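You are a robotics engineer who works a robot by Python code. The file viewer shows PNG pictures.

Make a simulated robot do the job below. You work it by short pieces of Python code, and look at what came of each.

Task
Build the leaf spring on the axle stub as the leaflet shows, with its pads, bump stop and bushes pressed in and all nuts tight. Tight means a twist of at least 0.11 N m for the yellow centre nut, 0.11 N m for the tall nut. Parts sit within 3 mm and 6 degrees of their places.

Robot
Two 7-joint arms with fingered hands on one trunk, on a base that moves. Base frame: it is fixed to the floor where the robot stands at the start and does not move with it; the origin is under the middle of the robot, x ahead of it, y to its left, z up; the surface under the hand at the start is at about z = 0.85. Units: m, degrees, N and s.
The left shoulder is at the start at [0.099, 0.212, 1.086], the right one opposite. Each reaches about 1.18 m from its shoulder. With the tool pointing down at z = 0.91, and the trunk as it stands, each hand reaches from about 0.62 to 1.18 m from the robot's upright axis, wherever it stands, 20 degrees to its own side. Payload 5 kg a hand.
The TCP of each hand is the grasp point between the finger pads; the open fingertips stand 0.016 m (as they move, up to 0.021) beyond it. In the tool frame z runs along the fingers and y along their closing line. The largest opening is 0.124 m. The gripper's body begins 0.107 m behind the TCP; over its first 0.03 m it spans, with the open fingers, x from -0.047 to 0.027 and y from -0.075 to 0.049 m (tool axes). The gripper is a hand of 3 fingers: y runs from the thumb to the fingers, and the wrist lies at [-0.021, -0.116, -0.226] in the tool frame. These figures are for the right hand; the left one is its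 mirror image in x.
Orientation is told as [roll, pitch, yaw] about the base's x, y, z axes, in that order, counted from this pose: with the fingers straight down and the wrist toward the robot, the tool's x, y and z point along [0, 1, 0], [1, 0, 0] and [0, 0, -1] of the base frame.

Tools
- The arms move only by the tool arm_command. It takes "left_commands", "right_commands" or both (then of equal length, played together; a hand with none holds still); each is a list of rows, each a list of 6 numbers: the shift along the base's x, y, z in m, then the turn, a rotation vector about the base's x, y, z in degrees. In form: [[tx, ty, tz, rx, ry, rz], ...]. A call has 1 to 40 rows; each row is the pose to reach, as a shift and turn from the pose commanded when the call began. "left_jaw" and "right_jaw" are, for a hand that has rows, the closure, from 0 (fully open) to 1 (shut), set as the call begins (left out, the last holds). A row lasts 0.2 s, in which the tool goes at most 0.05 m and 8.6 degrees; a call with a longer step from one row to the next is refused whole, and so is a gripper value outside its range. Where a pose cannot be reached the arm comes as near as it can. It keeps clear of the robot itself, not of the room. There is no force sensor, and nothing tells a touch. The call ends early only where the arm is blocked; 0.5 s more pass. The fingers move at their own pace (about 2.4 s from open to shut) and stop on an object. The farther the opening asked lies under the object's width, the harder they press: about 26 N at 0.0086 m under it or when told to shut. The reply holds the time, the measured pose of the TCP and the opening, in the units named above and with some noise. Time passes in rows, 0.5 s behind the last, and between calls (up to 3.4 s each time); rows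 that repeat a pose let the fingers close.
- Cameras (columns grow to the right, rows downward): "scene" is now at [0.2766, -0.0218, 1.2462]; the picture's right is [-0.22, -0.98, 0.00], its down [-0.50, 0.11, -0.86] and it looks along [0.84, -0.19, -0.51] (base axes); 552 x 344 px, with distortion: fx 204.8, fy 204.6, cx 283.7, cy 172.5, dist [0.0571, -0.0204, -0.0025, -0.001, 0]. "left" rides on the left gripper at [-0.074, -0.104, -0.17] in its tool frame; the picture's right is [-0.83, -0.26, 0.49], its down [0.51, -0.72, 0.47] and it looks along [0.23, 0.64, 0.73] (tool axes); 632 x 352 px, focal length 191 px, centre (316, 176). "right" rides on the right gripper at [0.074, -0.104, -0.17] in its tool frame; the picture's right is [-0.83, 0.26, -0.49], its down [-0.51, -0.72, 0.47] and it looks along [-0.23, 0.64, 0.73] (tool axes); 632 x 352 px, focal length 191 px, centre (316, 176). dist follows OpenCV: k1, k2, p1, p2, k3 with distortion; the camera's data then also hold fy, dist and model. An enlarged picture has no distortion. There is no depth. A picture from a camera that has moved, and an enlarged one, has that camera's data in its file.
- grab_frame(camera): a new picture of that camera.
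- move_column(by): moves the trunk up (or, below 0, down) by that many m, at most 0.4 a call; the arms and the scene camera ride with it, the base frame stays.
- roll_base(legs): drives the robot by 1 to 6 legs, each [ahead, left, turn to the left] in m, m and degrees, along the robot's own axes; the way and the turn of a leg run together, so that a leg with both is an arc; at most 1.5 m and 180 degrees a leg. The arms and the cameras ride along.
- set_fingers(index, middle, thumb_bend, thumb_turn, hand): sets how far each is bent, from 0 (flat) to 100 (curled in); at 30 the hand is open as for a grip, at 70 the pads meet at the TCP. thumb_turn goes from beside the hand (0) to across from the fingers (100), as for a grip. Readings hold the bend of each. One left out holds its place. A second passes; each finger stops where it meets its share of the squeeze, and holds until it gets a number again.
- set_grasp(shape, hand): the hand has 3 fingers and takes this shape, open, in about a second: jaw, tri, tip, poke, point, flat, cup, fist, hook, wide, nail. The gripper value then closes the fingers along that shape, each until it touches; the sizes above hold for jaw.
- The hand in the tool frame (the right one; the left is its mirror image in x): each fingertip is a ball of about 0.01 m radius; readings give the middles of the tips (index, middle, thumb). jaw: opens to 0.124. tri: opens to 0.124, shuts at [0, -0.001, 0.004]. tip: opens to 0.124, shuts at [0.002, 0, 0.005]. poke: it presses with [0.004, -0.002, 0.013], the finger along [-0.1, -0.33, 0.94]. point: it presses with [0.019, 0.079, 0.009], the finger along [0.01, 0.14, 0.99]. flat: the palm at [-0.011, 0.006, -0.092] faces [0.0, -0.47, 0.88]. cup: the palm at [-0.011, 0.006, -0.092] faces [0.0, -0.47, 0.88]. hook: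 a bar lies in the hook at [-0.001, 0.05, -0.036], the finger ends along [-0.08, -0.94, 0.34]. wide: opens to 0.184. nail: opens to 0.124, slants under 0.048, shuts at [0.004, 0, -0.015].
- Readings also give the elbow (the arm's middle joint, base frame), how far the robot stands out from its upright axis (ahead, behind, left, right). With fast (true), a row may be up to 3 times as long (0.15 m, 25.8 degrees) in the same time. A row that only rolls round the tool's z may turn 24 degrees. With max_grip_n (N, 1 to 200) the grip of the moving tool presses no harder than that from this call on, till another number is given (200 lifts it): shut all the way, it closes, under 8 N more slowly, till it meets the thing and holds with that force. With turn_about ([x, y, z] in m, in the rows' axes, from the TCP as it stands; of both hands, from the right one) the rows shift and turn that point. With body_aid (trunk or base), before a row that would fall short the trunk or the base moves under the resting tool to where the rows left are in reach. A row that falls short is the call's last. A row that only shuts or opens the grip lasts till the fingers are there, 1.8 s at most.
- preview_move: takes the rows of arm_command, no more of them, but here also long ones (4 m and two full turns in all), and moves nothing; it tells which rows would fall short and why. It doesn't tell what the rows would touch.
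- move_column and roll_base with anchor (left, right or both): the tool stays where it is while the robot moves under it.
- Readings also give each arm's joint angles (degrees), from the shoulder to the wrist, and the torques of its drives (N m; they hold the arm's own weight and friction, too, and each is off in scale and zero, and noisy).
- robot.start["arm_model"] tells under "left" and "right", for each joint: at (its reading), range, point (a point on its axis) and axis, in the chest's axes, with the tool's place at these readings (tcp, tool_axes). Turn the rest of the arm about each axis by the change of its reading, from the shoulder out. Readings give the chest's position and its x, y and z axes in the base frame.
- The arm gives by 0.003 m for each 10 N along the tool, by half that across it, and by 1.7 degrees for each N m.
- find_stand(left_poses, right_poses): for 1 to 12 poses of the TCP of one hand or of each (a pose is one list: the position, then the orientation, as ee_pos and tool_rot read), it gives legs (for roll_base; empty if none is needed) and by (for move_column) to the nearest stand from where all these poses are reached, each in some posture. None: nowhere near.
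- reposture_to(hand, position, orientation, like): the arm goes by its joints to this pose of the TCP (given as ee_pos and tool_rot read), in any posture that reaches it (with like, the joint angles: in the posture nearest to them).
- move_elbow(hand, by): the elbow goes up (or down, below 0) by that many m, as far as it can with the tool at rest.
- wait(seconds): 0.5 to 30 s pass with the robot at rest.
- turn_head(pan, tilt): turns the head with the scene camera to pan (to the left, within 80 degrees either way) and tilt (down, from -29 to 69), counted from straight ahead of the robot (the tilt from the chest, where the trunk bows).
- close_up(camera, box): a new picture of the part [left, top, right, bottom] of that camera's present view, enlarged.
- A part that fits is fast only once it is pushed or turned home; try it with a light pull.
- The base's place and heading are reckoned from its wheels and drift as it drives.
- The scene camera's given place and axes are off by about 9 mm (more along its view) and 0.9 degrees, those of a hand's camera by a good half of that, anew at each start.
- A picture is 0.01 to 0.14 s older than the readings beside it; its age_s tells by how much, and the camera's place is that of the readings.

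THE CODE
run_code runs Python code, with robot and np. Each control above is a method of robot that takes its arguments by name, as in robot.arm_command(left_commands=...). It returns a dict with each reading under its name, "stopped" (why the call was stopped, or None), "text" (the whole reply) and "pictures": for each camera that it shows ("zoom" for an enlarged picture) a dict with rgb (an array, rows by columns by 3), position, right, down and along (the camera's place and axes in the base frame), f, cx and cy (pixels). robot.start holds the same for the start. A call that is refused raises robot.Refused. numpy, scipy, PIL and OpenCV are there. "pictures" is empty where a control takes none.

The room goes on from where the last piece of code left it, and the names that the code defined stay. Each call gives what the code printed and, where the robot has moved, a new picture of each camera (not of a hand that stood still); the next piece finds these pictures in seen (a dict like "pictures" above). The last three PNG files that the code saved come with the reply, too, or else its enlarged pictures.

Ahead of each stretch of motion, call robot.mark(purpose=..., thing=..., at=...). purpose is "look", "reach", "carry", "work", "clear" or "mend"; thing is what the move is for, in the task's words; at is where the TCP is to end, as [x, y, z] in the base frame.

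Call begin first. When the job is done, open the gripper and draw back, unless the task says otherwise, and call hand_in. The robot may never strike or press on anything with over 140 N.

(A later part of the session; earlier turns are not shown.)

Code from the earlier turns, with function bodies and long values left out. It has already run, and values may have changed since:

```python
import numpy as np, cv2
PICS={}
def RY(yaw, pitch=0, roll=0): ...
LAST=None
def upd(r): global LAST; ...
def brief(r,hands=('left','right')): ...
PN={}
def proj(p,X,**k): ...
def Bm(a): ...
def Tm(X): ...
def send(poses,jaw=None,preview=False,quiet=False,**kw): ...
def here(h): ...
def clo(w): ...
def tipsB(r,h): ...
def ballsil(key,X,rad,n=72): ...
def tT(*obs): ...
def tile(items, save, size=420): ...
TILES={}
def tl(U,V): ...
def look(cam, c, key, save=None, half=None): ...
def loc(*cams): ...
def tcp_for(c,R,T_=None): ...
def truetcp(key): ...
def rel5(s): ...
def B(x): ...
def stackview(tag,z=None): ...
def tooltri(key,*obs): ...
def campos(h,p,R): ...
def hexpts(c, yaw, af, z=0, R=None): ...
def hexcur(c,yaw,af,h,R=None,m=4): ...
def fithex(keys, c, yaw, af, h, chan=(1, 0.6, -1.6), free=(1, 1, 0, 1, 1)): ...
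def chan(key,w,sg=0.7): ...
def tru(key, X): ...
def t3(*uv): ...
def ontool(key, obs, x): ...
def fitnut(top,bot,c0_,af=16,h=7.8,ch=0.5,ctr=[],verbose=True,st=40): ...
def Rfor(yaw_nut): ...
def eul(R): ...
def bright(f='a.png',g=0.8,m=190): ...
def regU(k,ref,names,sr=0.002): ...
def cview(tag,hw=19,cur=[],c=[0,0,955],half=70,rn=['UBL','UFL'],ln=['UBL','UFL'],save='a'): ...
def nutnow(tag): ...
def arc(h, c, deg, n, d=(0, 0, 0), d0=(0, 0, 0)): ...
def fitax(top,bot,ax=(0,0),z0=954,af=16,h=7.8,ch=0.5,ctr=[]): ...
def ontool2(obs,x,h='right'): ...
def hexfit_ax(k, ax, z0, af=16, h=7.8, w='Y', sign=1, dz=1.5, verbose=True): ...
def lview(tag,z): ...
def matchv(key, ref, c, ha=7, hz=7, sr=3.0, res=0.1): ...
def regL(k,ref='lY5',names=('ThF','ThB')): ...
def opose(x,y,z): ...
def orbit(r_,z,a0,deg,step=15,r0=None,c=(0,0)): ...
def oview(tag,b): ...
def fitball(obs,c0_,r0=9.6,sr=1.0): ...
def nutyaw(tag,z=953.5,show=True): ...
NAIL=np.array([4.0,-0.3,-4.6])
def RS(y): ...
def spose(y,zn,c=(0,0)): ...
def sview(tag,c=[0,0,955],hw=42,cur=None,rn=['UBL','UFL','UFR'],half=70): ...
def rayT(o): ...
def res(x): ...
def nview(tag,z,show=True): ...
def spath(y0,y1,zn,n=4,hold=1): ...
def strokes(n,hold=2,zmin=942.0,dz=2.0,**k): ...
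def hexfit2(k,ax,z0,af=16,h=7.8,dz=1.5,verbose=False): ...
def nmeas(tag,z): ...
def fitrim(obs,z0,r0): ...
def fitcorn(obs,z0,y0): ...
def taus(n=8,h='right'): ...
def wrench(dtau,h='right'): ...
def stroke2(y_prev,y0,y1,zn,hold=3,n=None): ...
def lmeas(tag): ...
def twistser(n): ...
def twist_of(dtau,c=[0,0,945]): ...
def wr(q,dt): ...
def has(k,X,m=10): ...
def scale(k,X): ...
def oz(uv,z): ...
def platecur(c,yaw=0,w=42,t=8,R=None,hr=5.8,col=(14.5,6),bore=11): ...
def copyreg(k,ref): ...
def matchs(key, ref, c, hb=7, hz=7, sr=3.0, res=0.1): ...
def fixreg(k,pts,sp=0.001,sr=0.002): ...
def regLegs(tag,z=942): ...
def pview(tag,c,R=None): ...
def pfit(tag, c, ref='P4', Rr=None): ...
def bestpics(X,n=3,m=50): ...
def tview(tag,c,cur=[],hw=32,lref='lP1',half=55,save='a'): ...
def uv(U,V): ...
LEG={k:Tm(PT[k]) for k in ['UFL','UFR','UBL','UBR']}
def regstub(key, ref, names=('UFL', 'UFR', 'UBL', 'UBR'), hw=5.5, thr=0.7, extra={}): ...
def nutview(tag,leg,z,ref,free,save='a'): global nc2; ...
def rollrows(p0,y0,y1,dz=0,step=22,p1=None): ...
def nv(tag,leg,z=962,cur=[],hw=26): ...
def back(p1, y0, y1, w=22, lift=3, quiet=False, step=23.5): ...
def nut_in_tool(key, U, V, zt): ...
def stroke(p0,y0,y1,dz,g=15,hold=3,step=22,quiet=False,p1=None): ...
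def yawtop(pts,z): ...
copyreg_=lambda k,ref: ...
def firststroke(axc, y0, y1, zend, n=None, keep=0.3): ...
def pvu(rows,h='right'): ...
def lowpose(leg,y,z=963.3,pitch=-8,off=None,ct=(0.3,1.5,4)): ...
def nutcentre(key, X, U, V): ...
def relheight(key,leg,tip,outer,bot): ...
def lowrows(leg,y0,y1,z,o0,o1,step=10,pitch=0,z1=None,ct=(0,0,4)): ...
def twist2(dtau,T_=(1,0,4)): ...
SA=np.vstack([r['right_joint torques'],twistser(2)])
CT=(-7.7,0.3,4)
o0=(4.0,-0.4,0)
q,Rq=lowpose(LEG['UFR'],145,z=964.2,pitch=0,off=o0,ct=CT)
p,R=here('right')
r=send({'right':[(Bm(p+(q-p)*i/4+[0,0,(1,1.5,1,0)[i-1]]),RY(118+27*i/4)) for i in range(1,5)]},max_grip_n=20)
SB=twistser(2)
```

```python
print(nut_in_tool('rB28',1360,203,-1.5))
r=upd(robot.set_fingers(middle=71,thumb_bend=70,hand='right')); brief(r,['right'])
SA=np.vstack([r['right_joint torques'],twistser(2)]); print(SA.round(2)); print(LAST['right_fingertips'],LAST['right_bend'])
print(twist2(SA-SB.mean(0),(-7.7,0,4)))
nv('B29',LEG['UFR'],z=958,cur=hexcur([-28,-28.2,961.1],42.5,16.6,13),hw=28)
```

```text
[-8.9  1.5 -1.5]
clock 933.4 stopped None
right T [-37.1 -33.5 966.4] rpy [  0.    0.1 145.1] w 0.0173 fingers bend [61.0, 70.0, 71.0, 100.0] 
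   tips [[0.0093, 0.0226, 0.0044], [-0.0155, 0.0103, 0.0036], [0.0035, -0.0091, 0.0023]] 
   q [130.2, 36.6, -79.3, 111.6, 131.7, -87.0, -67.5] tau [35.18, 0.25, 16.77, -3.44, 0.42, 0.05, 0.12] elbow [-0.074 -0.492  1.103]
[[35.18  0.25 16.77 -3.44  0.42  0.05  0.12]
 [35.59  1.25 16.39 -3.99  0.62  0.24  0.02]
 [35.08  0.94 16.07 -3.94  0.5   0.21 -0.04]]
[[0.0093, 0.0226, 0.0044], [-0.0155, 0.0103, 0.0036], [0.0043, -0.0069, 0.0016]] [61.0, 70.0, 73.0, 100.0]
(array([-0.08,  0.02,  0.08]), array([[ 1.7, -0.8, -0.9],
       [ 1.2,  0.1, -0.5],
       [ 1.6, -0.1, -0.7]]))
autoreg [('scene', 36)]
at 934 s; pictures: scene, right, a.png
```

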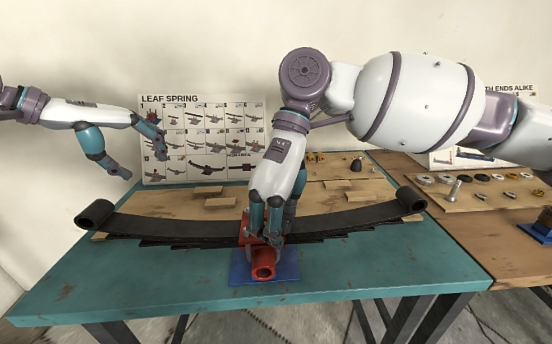

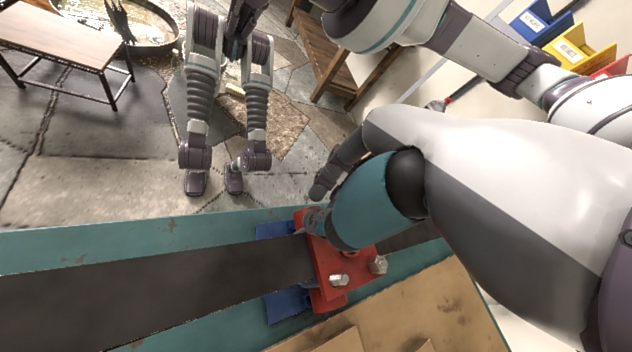

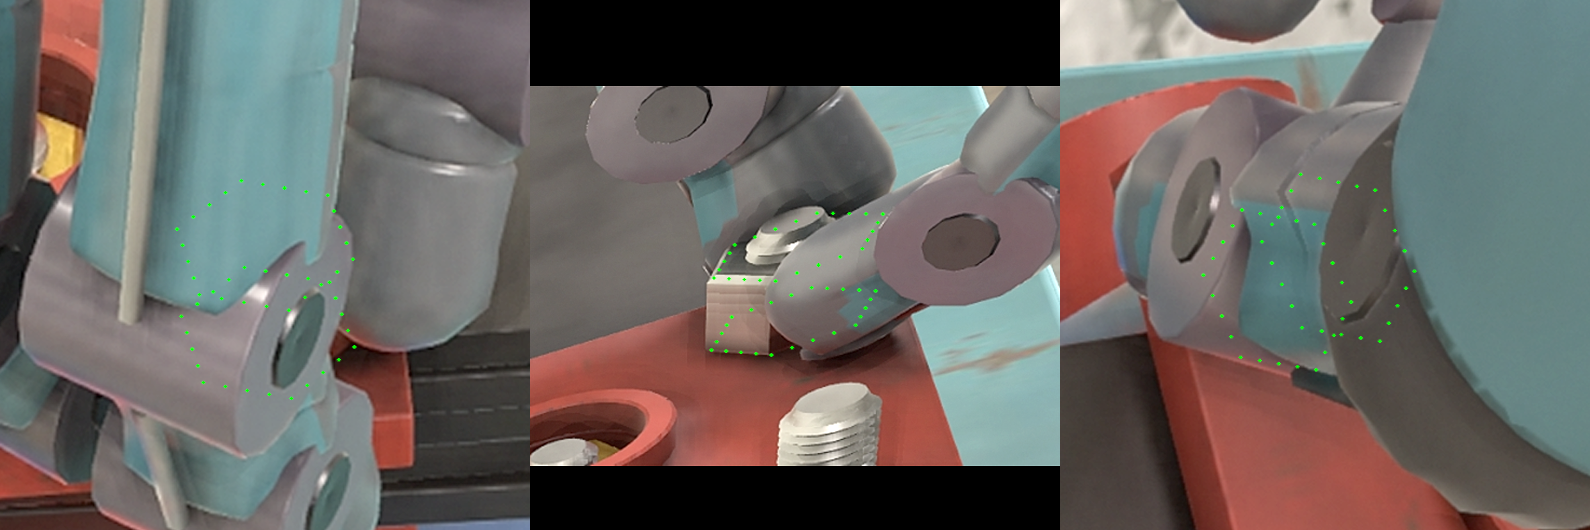

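```python
c=np.array([-28,-28.2,958])
tile([('lB21',c,30,[]),('rB21',c+[-3,1,0],24,[])],'a',size=790)
PN.pop(PICS['rB21']['pose'],None)
fixreg('rB21',[(LEG['UFR'],uv(1295,345))],sp=0.004,sr=0.0005); fixreg('lB21',[(LEG['UFR'],uv(396,328))])
print(truetcp('rB21'))
ix=fitball([tl(360,385),tl(345,430),tl(310,470),tl(250,500),tl(1052,190),tl(1056,250),tl(1095,312)],[-14,-26,960],r0=9.6,sr=0.3)
th=fitball([tl(432,305),tl(440,350),tl(540,402),tl(1115,620),tl(1130,530),tl(1165,470),tl(1118,690)],[-42,-30,962],r0=11,sr=0.3)
cur=[lambda k:proj(k,ballsil(k,Bm(ix),0.0096,36)),lambda k:proj(k,ballsil(k,Bm(th),0.011,36))]
tile([('lB21',c,30,cur),('rB21',c,24,cur)],'a',size=790); bright('a.png')
```

```text
[-28.9507 -25.0812 965.8036]
ball [-16.  -26.5 961.    9.4] res 0.64
ball [-42.5 -28.7 963.7  11.4] res 0.56
at 934 s; pictures: a.png
```

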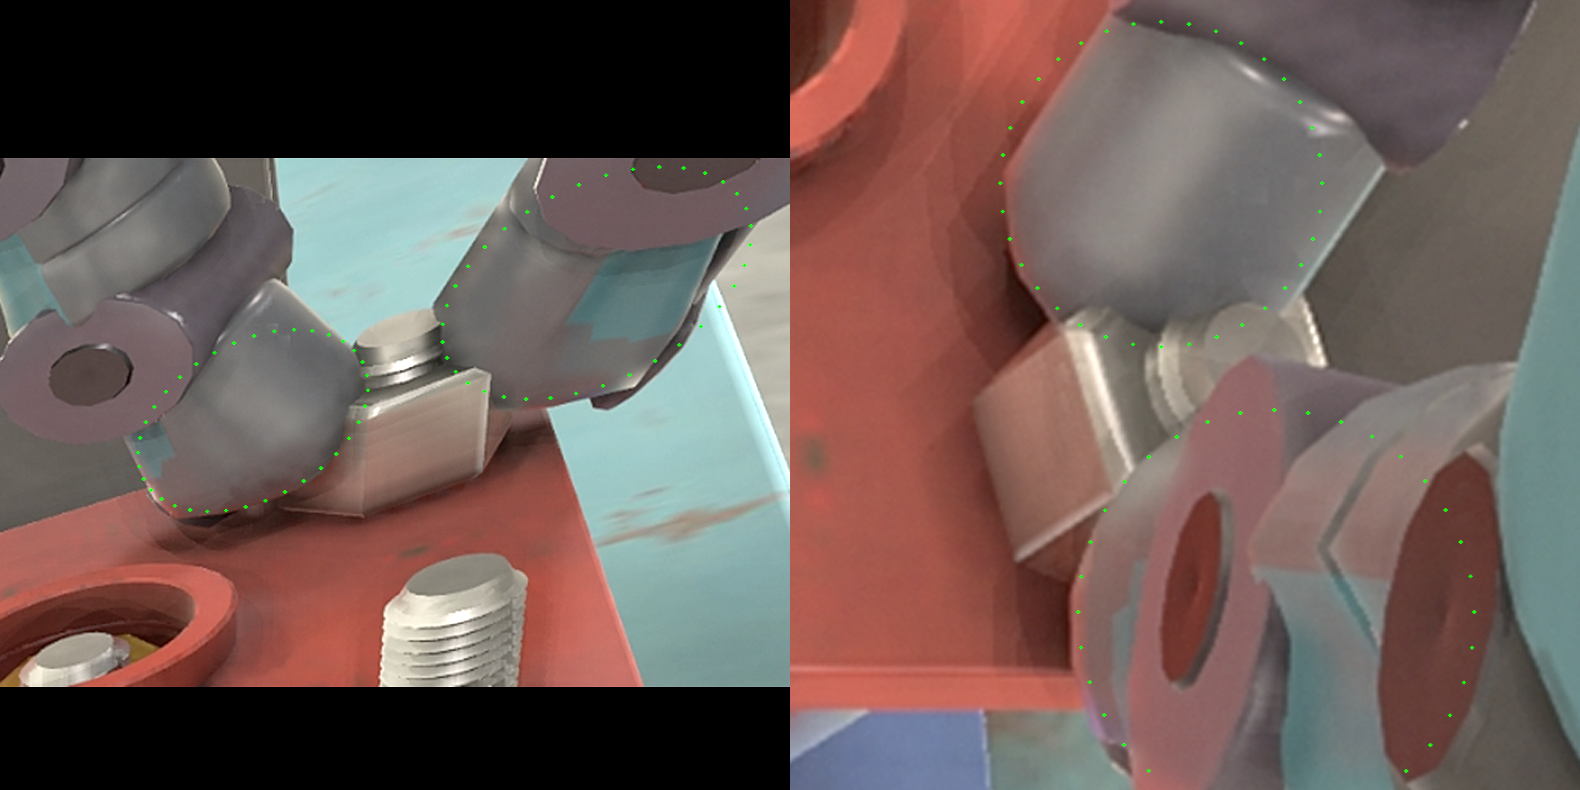

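```python
robot.mark(purpose='mend',thing='tall nut',at=list(Bm([-28,-28.2,960])))
p,R=here('right')
r=upd(robot.set_fingers(middle=62,thumb_bend=61,hand='right'))
r=send({'right':[(Bm(p+[0,0,z]),R) for z in (5,14,24)]},max_grip_n=200,quiet=True)
r=upd(robot.set_grasp(shape='nail',hand='right'))
def npose(leg,y,zn,off,pitch=-4):
    R=RY(y,pitch); return tcp_for([leg[0],leg[1],zn],R,NAIL)-np.array(off),R
o0=(4.2,-0.8,0)
q,Rq=npose(LEG['UFR'],132.5,972,o0); print(q)
p,R=here('right')
rows=[(Bm(p+(q-p)*t),RY(145-12.5*t,-4*t)) for t in (0.02,0.05,0.1,0.2,0.3,0.45,0.6,0.75,0.9,1,1)]
if pvu(rows): r=send({'right':rows},{'right':clo(19)})
nv('B30',LEG['UFR'],z=966,cur=hexcur([-28,-28.2,961.1],42.5,16.6,13),hw=44)
```

```text
[-29.63   -24.2101 967.4321]
11 every row is in reach
clock 940.3 stopped None
right T [-30.3 -25.2 968.5] rpy [  0.1  -4.  132.4] w 0.0185 nail bend [73.0, 93.0, 50.0, 100.0] 
   tips [[0.0049, 0.0183, -0.0151], [-0.0128, -0.0039, -0.0572], [0.003, -0.0211, -0.017]] 
   q [129.0, 39.3, -78.8, 112.0, 131.7, -79.5, -59.3] tau [34.48, -1.05, 16.3, -2.58, 1.12, 0.52, -0.01] elbow [-0.085 -0.511  1.094]
autoreg [('scene', 36)]
at 940 s; pictures: scene, right, a.png
```

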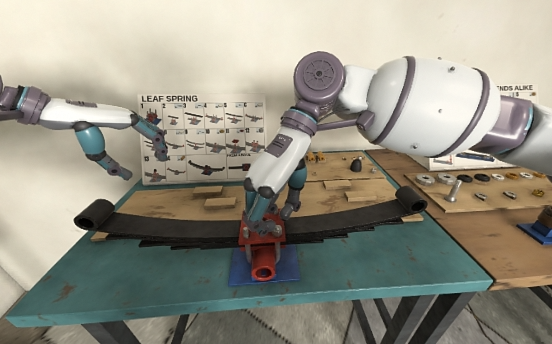

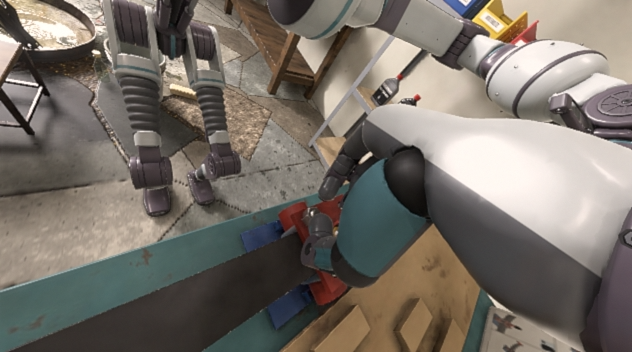

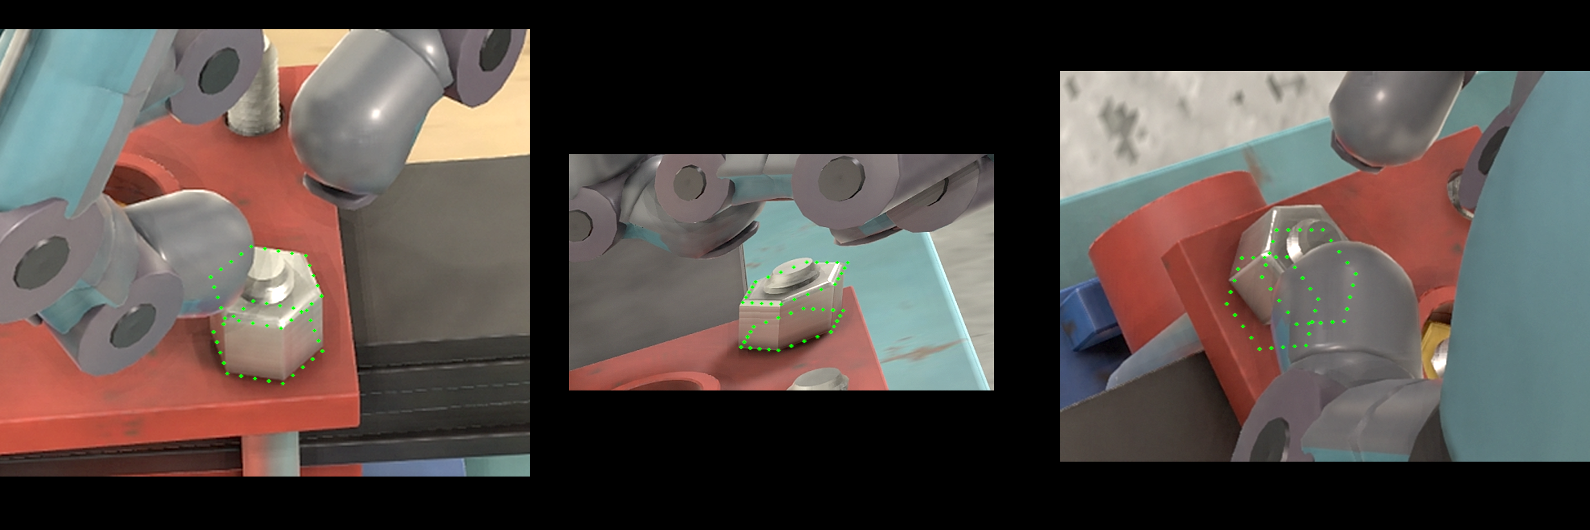

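```python
c=np.array([-28,-28.2,974]); look('scene',c,'sB30z',half=20); look('right',c,'rB30z',half=34); look('left',c,'lB30z',half=24); loc('scene'); copyreg('lB30z','lP8')
tile([('sB30z',c,34,[]),('lB30z',c,34,[])],'a',size=790); bright('a.png'); TL=dict(TILES)
tile([('rB30z',c,34,[])],'b',size=790); bright('b.png'); TW=dict(TILES)
```

```text
autoreg [('scene', 36)]
at 940 s; pictures: a.png, b.png
```

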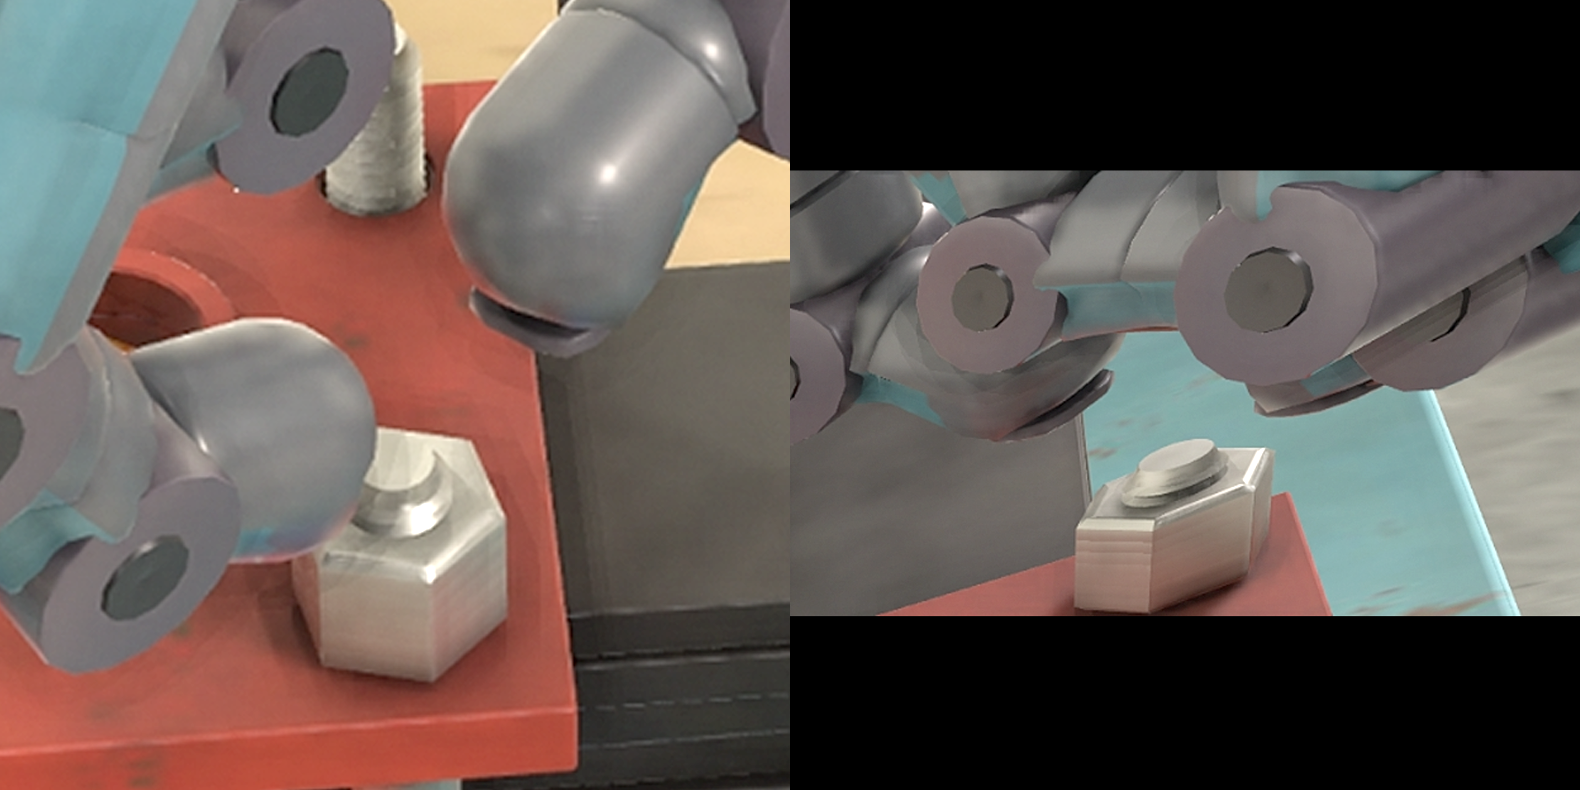

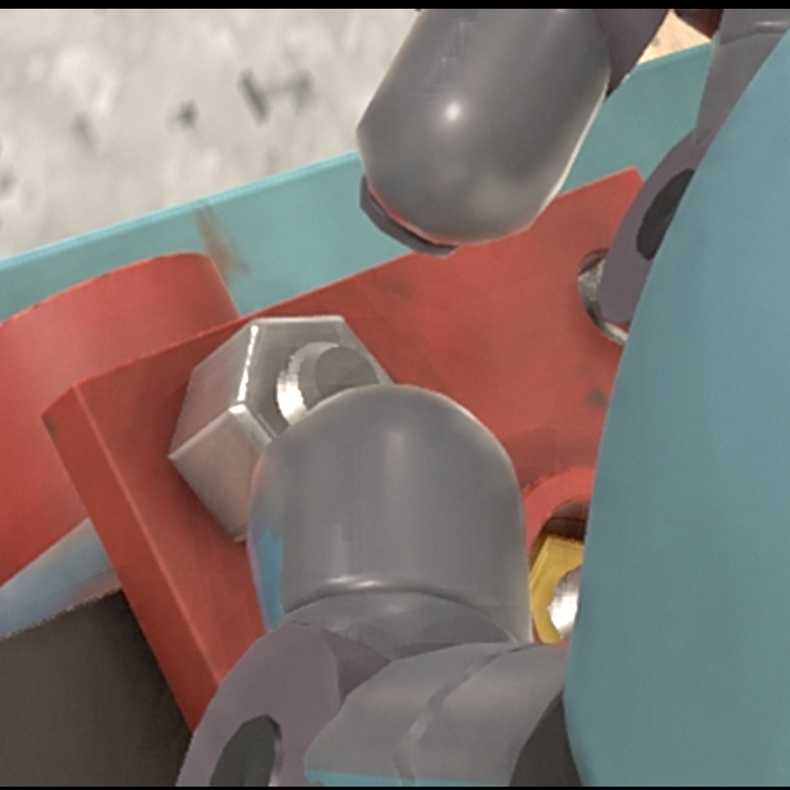

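```python
TILES.update(TW); tipuv=uv(345,380)
rI=[tl(358,140),tl(372,185),tl(410,225),tl(470,243),tl(525,230),tl(555,195)]
rT=[tl(250,520),tl(262,462),tl(310,413),tl(390,385),tl(470,412),tl(513,465)]
cornr=uv(75,385)
fixreg('rB30z',[(LEG['UFR'],tipuv)],sp=0.004,sr=0.0005)
TILES.update(TL)
fixreg('sB30z',[(LEG['UFR'],uv(397,462))])
sI=[tl(265,319),tl(325,338),tl(365,385),tl(376,440),tl(362,495),tl(322,543),tl(275,560)]
sT=[tl(458,140),tl(444,200),tl(460,262),tl(500,303),tl(570,325),tl(625,313),tl(655,275)]
ix=fitball(sI+rI,[-40,-14,982],r0=9.6,sr=0.5); th=fitball(sT+rT,[-14,-44,982],r0=11,sr=0.5)
print('mid',(ix+th)/2,'cmd',here('right')[0],'pred tips',Tm(tipsB(LAST,'right'))[[0,2]] if tipsB(LAST,'right').ndim==2 else '')
```

```text
ball [-41.4 -16.6 983.2   9.7] res 0.25
ball [-13.6 -44.  982.3  10.8] res 0.45
mid [-27.535  -30.3207 982.738 ] cmd [-29.63   -24.2101 967.4321] pred tips [[-45.4967 -15.7515 984.8483]
 [-17.4959 -43.5869 983.9919]]
at 940 s; pictures: none, as the robot has not moved
```

```python
o0=(4.2,-2.1,0)
q,Rq=npose(LEG['UFR'],132.5,957.0,o0)
robot.mark(purpose='work',thing='tall nut',at=list(Bm(q+o0)))
r=send({'right':[(Bm(q+[0,0,z]),Rq) for z in (10,4,1,0)]})
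SB=twistser(2); print(SB.round(2))
r=send({'right':[(Bm(q),Rq)]*3},{'right':1.0},max_grip_n=200)
nv('B31',LEG['UFR'],z=960,cur=hexcur([-28,-28.2,961.1],42.5,16.6,13),hw=30)
```

```text
clock 941.5 stopped None
right T [-31.6 -22.9 952. ] rpy [  0.1  -4.  132.4] w 0.0184 nail bend [72.0, 93.0, 50.0, 100.0] 
   tips [[0.0052, 0.0195, -0.0146], [-0.0128, -0.0039, -0.0572], [0.0021, -0.02, -0.0162]] 
   q [128.2, 39.4, -80.1, 112.5, 130.7, -78.3, -60.1] tau [34.57, -0.48, 15.67, -2.16, 1.14, 0.4, 0.19] elbow [-0.086 -0.511  1.093]
[[34.74 -1.34 16.09 -1.64  1.17  0.34  0.21]
 [35.02 -0.47 15.73 -1.45  1.28  0.46  0.28]]
clock 944.0 stopped None
right T [-32.5 -23.6 953.5] rpy [  0.1  -4.  132.4] w 0.0097 nail bend [74.0, 96.0, 50.0, 100.0] 
   tips [[0.0053, 0.0145, -0.0141], [-0.0132, -0.0042, -0.0618], [0.0021, -0.0178, -0.016]] 
   q [128.3, 39.4, -80.0, 112.4, 130.7, -78.3, -60.1] tau [34.13, -0.19, 15.22, -2.69, 1.05, 0.46, -0.03] elbow [-0.086 -0.511  1.093]
autoreg [('scene', 46)]
at 944 s; pictures: scene, right, a.png
```

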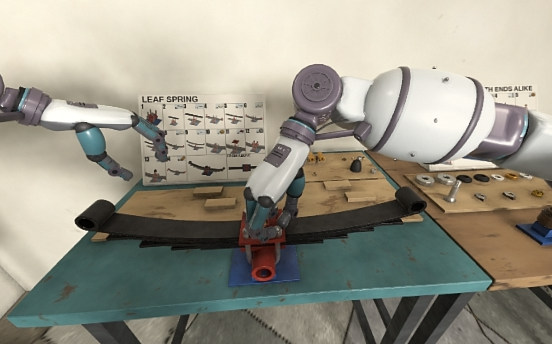

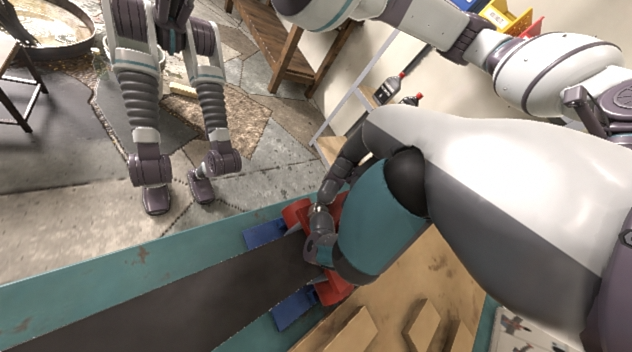

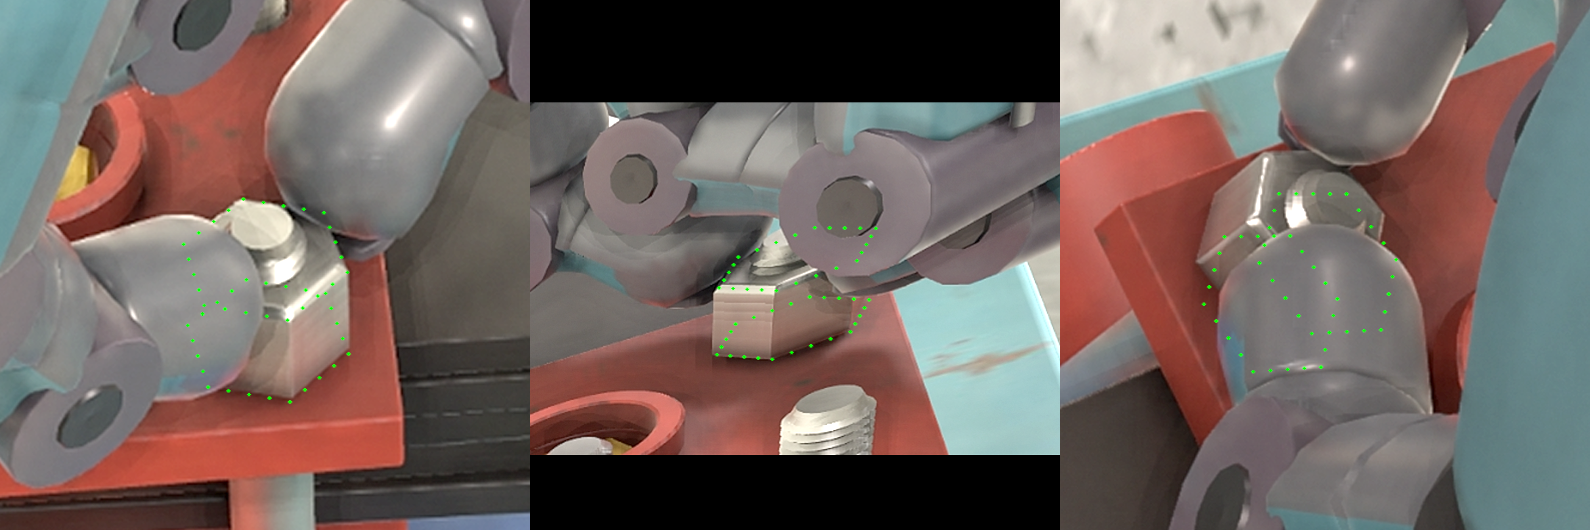

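```python
def nrows(leg,y0,y1,z0,z1,oa,ob,step=7):
    n=int(np.ceil(abs(y1-y0)/step)); out=[]
    for i in range(1,n+1):
        t=i/n; q,R=npose(leg,y0+(y1-y0)*t,z0+(z1-z0)*t,np.array(oa)+(np.array(ob)-np.array(oa))*t); out.append((Bm(q),R))
    return out
o1=(3.3,-1.6,0)
r=send({'right':nrows(LEG['UFR'],132.5,97.5,957,956,o0,o1)})
SA=np.vstack([r['right_joint torques'],twistser(3)]); print(SA.round(2)); print(LAST['right_fingertips'])
nv('B32',LEG['UFR'],z=960,cur=hexcur([-28,-28.2,961.1],42.5,16.6,13),hw=30)
```

```text
clock 945.5 stopped None
right T [-27.1 -23.8 955.5] rpy [ 0.2 -4.1 97.8] w 0.0085 nail bend [74.0, 99.0, 50.0, 100.0] 
   tips [[0.0062, 0.0142, -0.0136], [-0.0136, -0.0042, -0.0681], [0.0007, -0.0176, -0.0154]] 
   q [133.3, 47.9, -84.3, 122.8, 116.9, -58.8, -26.6] tau [28.59, -0.81, 11.9, -1.87, 0.46, -0.1, 0.19] elbow [-0.137 -0.567  1.113]
[[28.59 -0.81 11.9  -1.87  0.46 -0.1   0.19]
 [28.25 -1.47 12.75 -1.91  0.83 -0.42  0.08]
 [28.7  -1.94 12.29 -0.95  0.91 -0.39  0.2 ]
 [28.42 -0.49 12.6  -1.98  0.98 -0.39  0.14]]
[[0.0058, 0.014, -0.0144], [-0.0128, -0.003, -0.0701], [-0.0001, -0.018, -0.016]]
autoreg [('scene', 38)]
at 947 s; pictures: scene, right, a.png
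```

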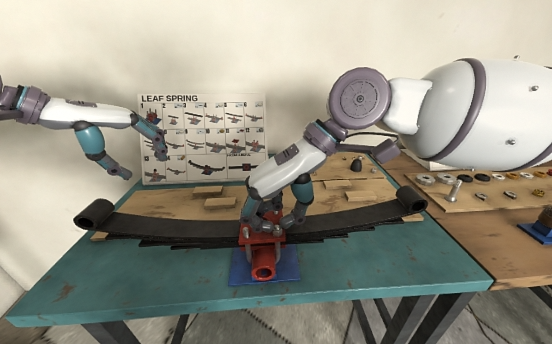

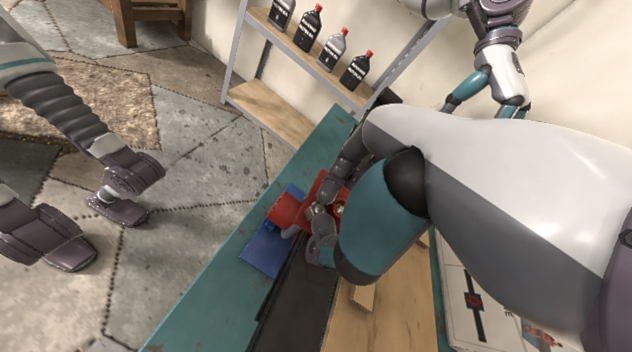

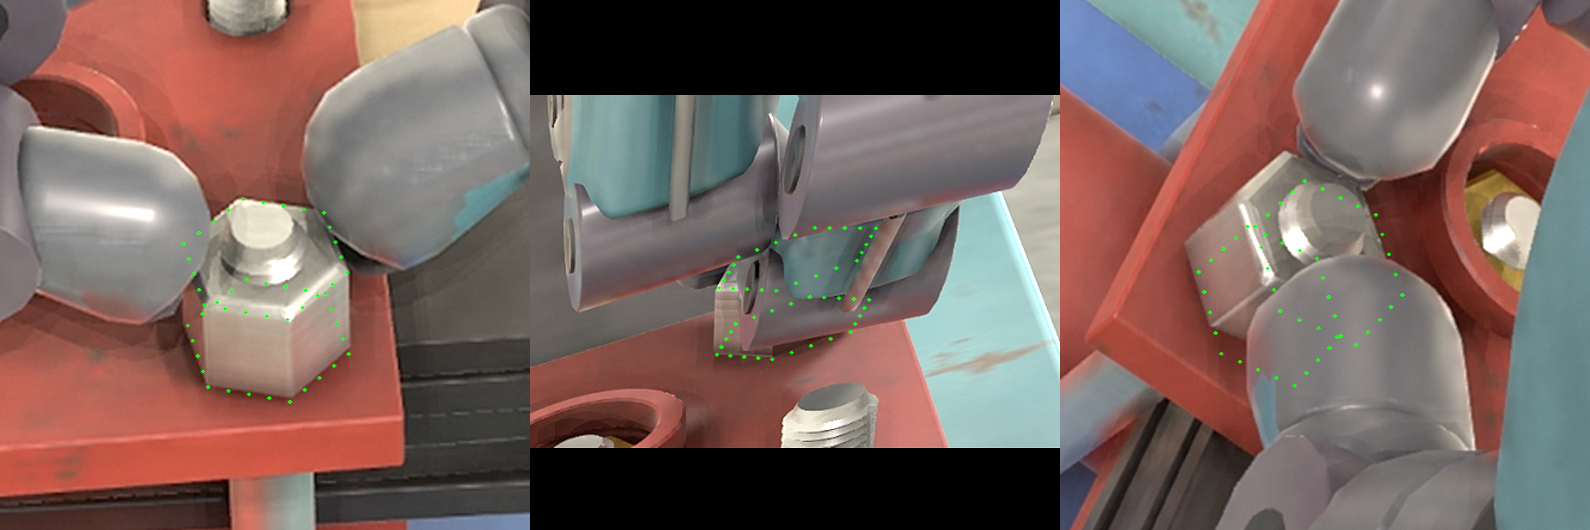

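```python
c=np.array([-28,-28.2,962]); look('scene',c,'sB32z',half=18); look('right',c,'rB32z',half=30); loc('scene')
tile([('sB32z',c,28,[]),('rB32z',c,28,[])],'a',size=790); bright('a.png')
```

```text
autoreg [('scene', 36)]
at 947 s; pictures: a.png
```

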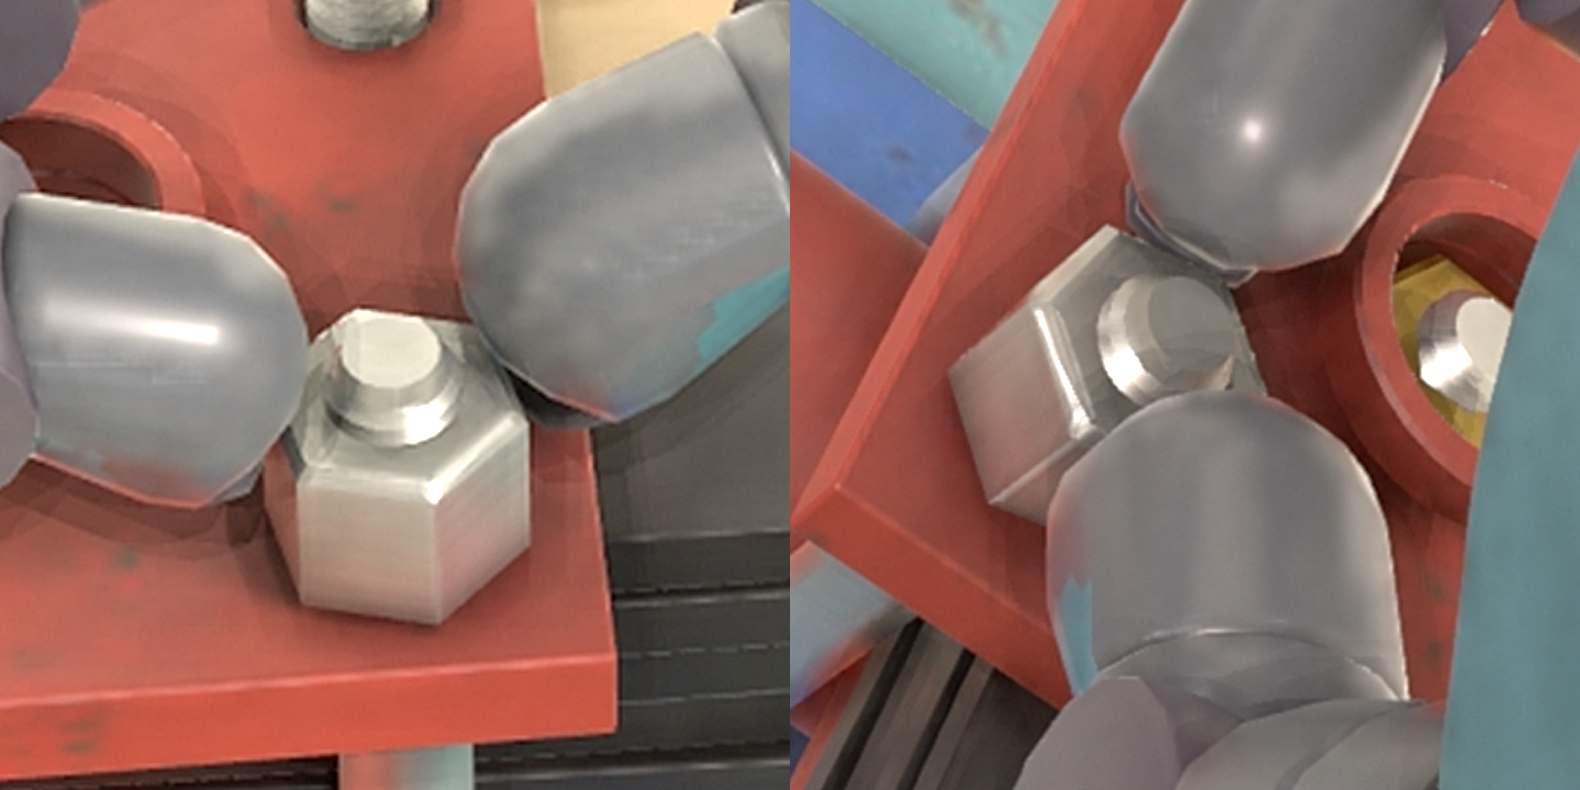

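```python
fixreg('rB32z',[(LEG['UFR'],uv(1190,325))],sp=0.004,sr=0.0005); fixreg('sB32z',[(LEG['UFR'],uv(391,350))])
ix=fitball([tl(248,238),tl(290,285),tl(307,350),tl(297,410),tl(260,462),tl(205,505),tl(1121,135),tl(1135,190),tl(1185,245),tl(1255,270),tl(1340,248)],[-28,-13,968],r0=9.6,sr=0.5)
th=fitball([tl(495,138),tl(460,200),tl(455,270),tl(478,335),tl(525,385),tl(610,418),tl(1048,560),tl(1062,485),tl(1120,425),tl(1200,391),tl(1300,412),tl(1365,475)],[-28,-44,968],r0=11,sr=0.5)
print(truetcp('rB32z'),here('right')[0])
print(tT(tl(258,480),tl(1135,215)), tT(tl(225,497),tl(1130,190)))
```

```text
ball [-30.  -12.1 968.8  10. ] res 0.41
ball [-20.2 -44.  967.1  11.2] res 0.69
[-23.5197 -27.0298 955.1532] [-27.3753 -25.4327 951.4321]
(array([-33.2, -18.3, 959.9]), [0.27, 0.27]) (array([-34.1, -16. , 959.3]), [0.16, 0.16])
at 947 s; pictures: none, as the robot has not moved
```

```python
p,R=here('right')
q,Rq=npose(LEG['UFR'],134,952.5,o0)
rows=[(Bm(p),R),(Bm(p),R)]+nrows(LEG['UFR'],97.5,134,956,955,o1,o0,step=8)+[(Bm(q+[0,0,1]),Rq),(Bm(q),Rq)]
r=send({'right':rows},{'right':clo(18)})
SB=twistser(4); print(SB.mean(0).round(2))
r=send({'right':[(Bm(q),Rq)]*4},{'right':1.0},max_grip_n=200)
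S0=twistser(2); print(twist2(S0-SB.mean(0),NAIL))
c=np.array([-28,-28.2,960]); look('scene',c,'sB33z',half=18); look('right',c,'rB33z',half=30); loc('scene')
tile([('sB33z',c,28,[]),('rB33z',c,28,[])],'a',size=790); bright('a.png')
```

```text
clock 950.0 stopped None
right T [-30.1 -22.3 949.7] rpy [  0.4  -3.9 133.9] w 0.0195 nail bend [72.0, 93.0, 50.0, 100.0] 
   tips [[0.0046, 0.0198, -0.0144], [-0.013, -0.0056, -0.0565], [0.0029, -0.0197, -0.0161]] 
   q [127.7, 38.7, -80.1, 111.9, 130.6, -79.3, -61.1] tau [36.51, -1.17, 15.38, -2.0, 1.19, 0.42, 0.1] elbow [-0.083 -0.508  1.09 ]
[35.4  -0.93 16.03 -1.45  1.19  0.39  0.09]
clock 953.7 stopped None
right T [-29.5 -21.3 948.4] rpy [  0.3  -3.9 133.2] w 0.01 nail bend [74.0, 100.0, 50.0, 100.0] 
   tips [[0.0108, 0.0142, -0.0142], [-0.0126, -0.0041, -0.0691], [0.0038, -0.0163, -0.0167]] 
   q [127.8, 38.7, -80.2, 111.8, 130.4, -79.1, -60.7] tau [34.79, -0.92, 15.27, 0.41, 1.72, -0.55, 0.05] elbow [-0.087 -0.506  1.09 ]
(array([0.29, 0.17]), array([[-3.2, -3.5,  0.4],
       [-3.1, -3.8,  0.2]]))
autoreg [('scene', 55)]
at 955 s; pictures: scene, right, a.png
```

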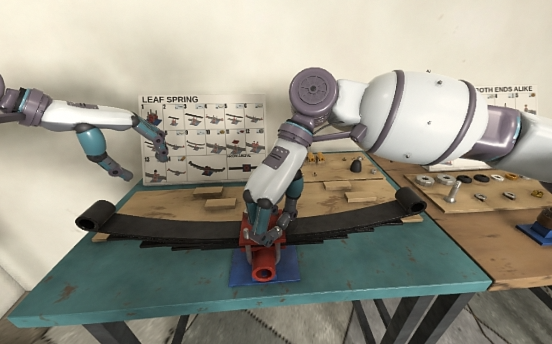

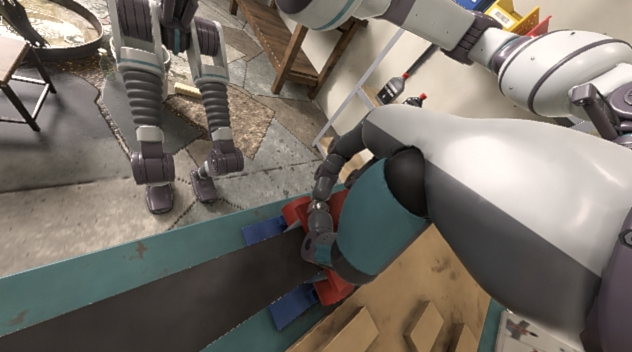

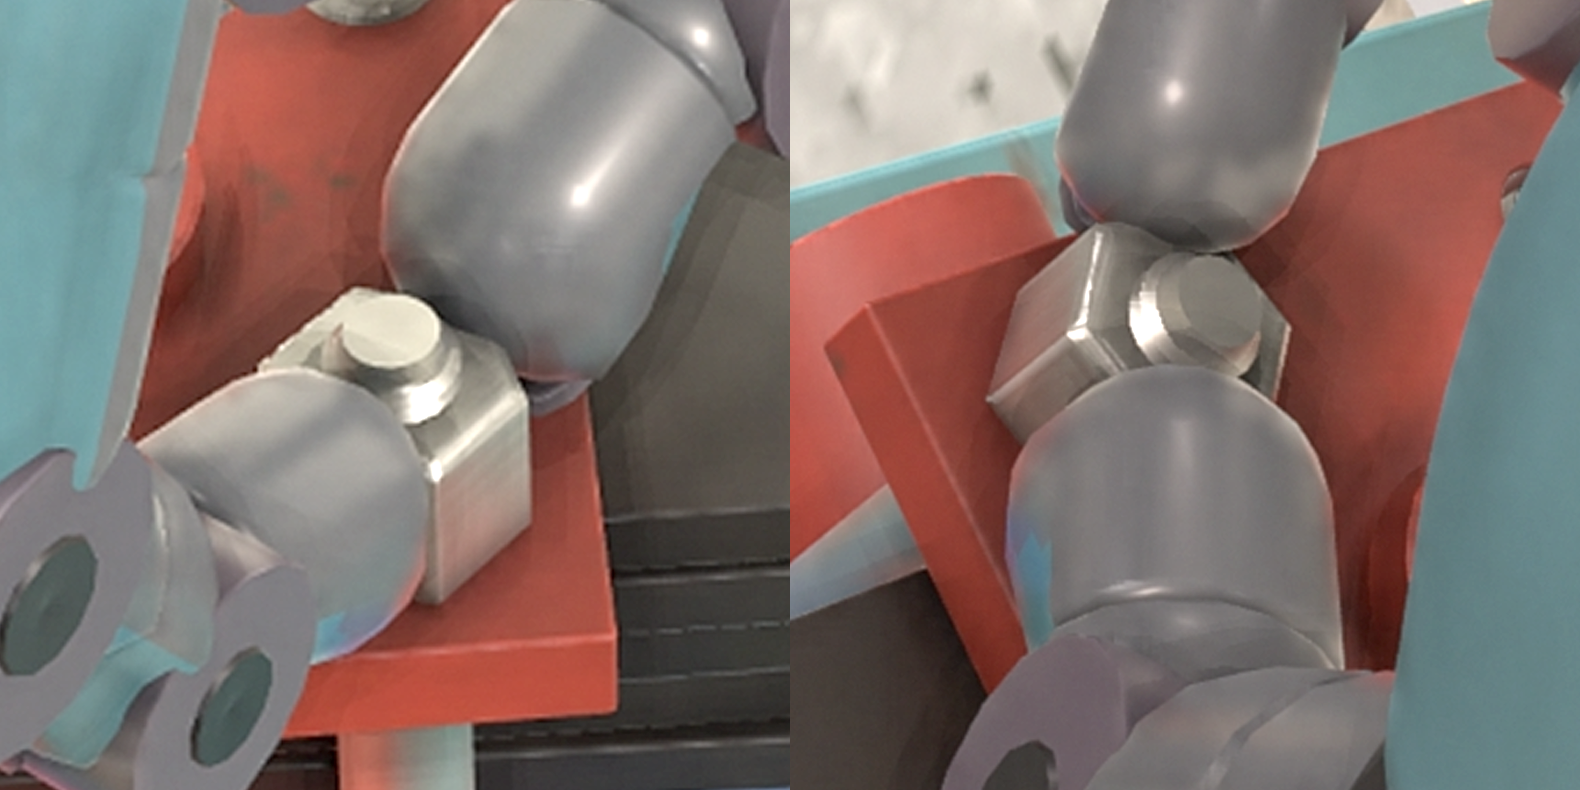

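```python
c1=np.array([28.2,28.3,961]); look('left',c1,'lUBL',half=15); copyreg('lUBL','lP8'); look('scene',c1,'sUBL',half=15)
tile([('lUBL',c1,13,[]),('lB22',[-28,-28.2,961],13,[])],'a',size=790); bright('a.png')
tile([('rA21',np.array([25.2,31.3,961]),12,[]),('rB22',[-31.5,-29,961],12,[])],'b',size=790); bright('b.png')
```

```text
at 955 s; pictures: a.png, b.png
```

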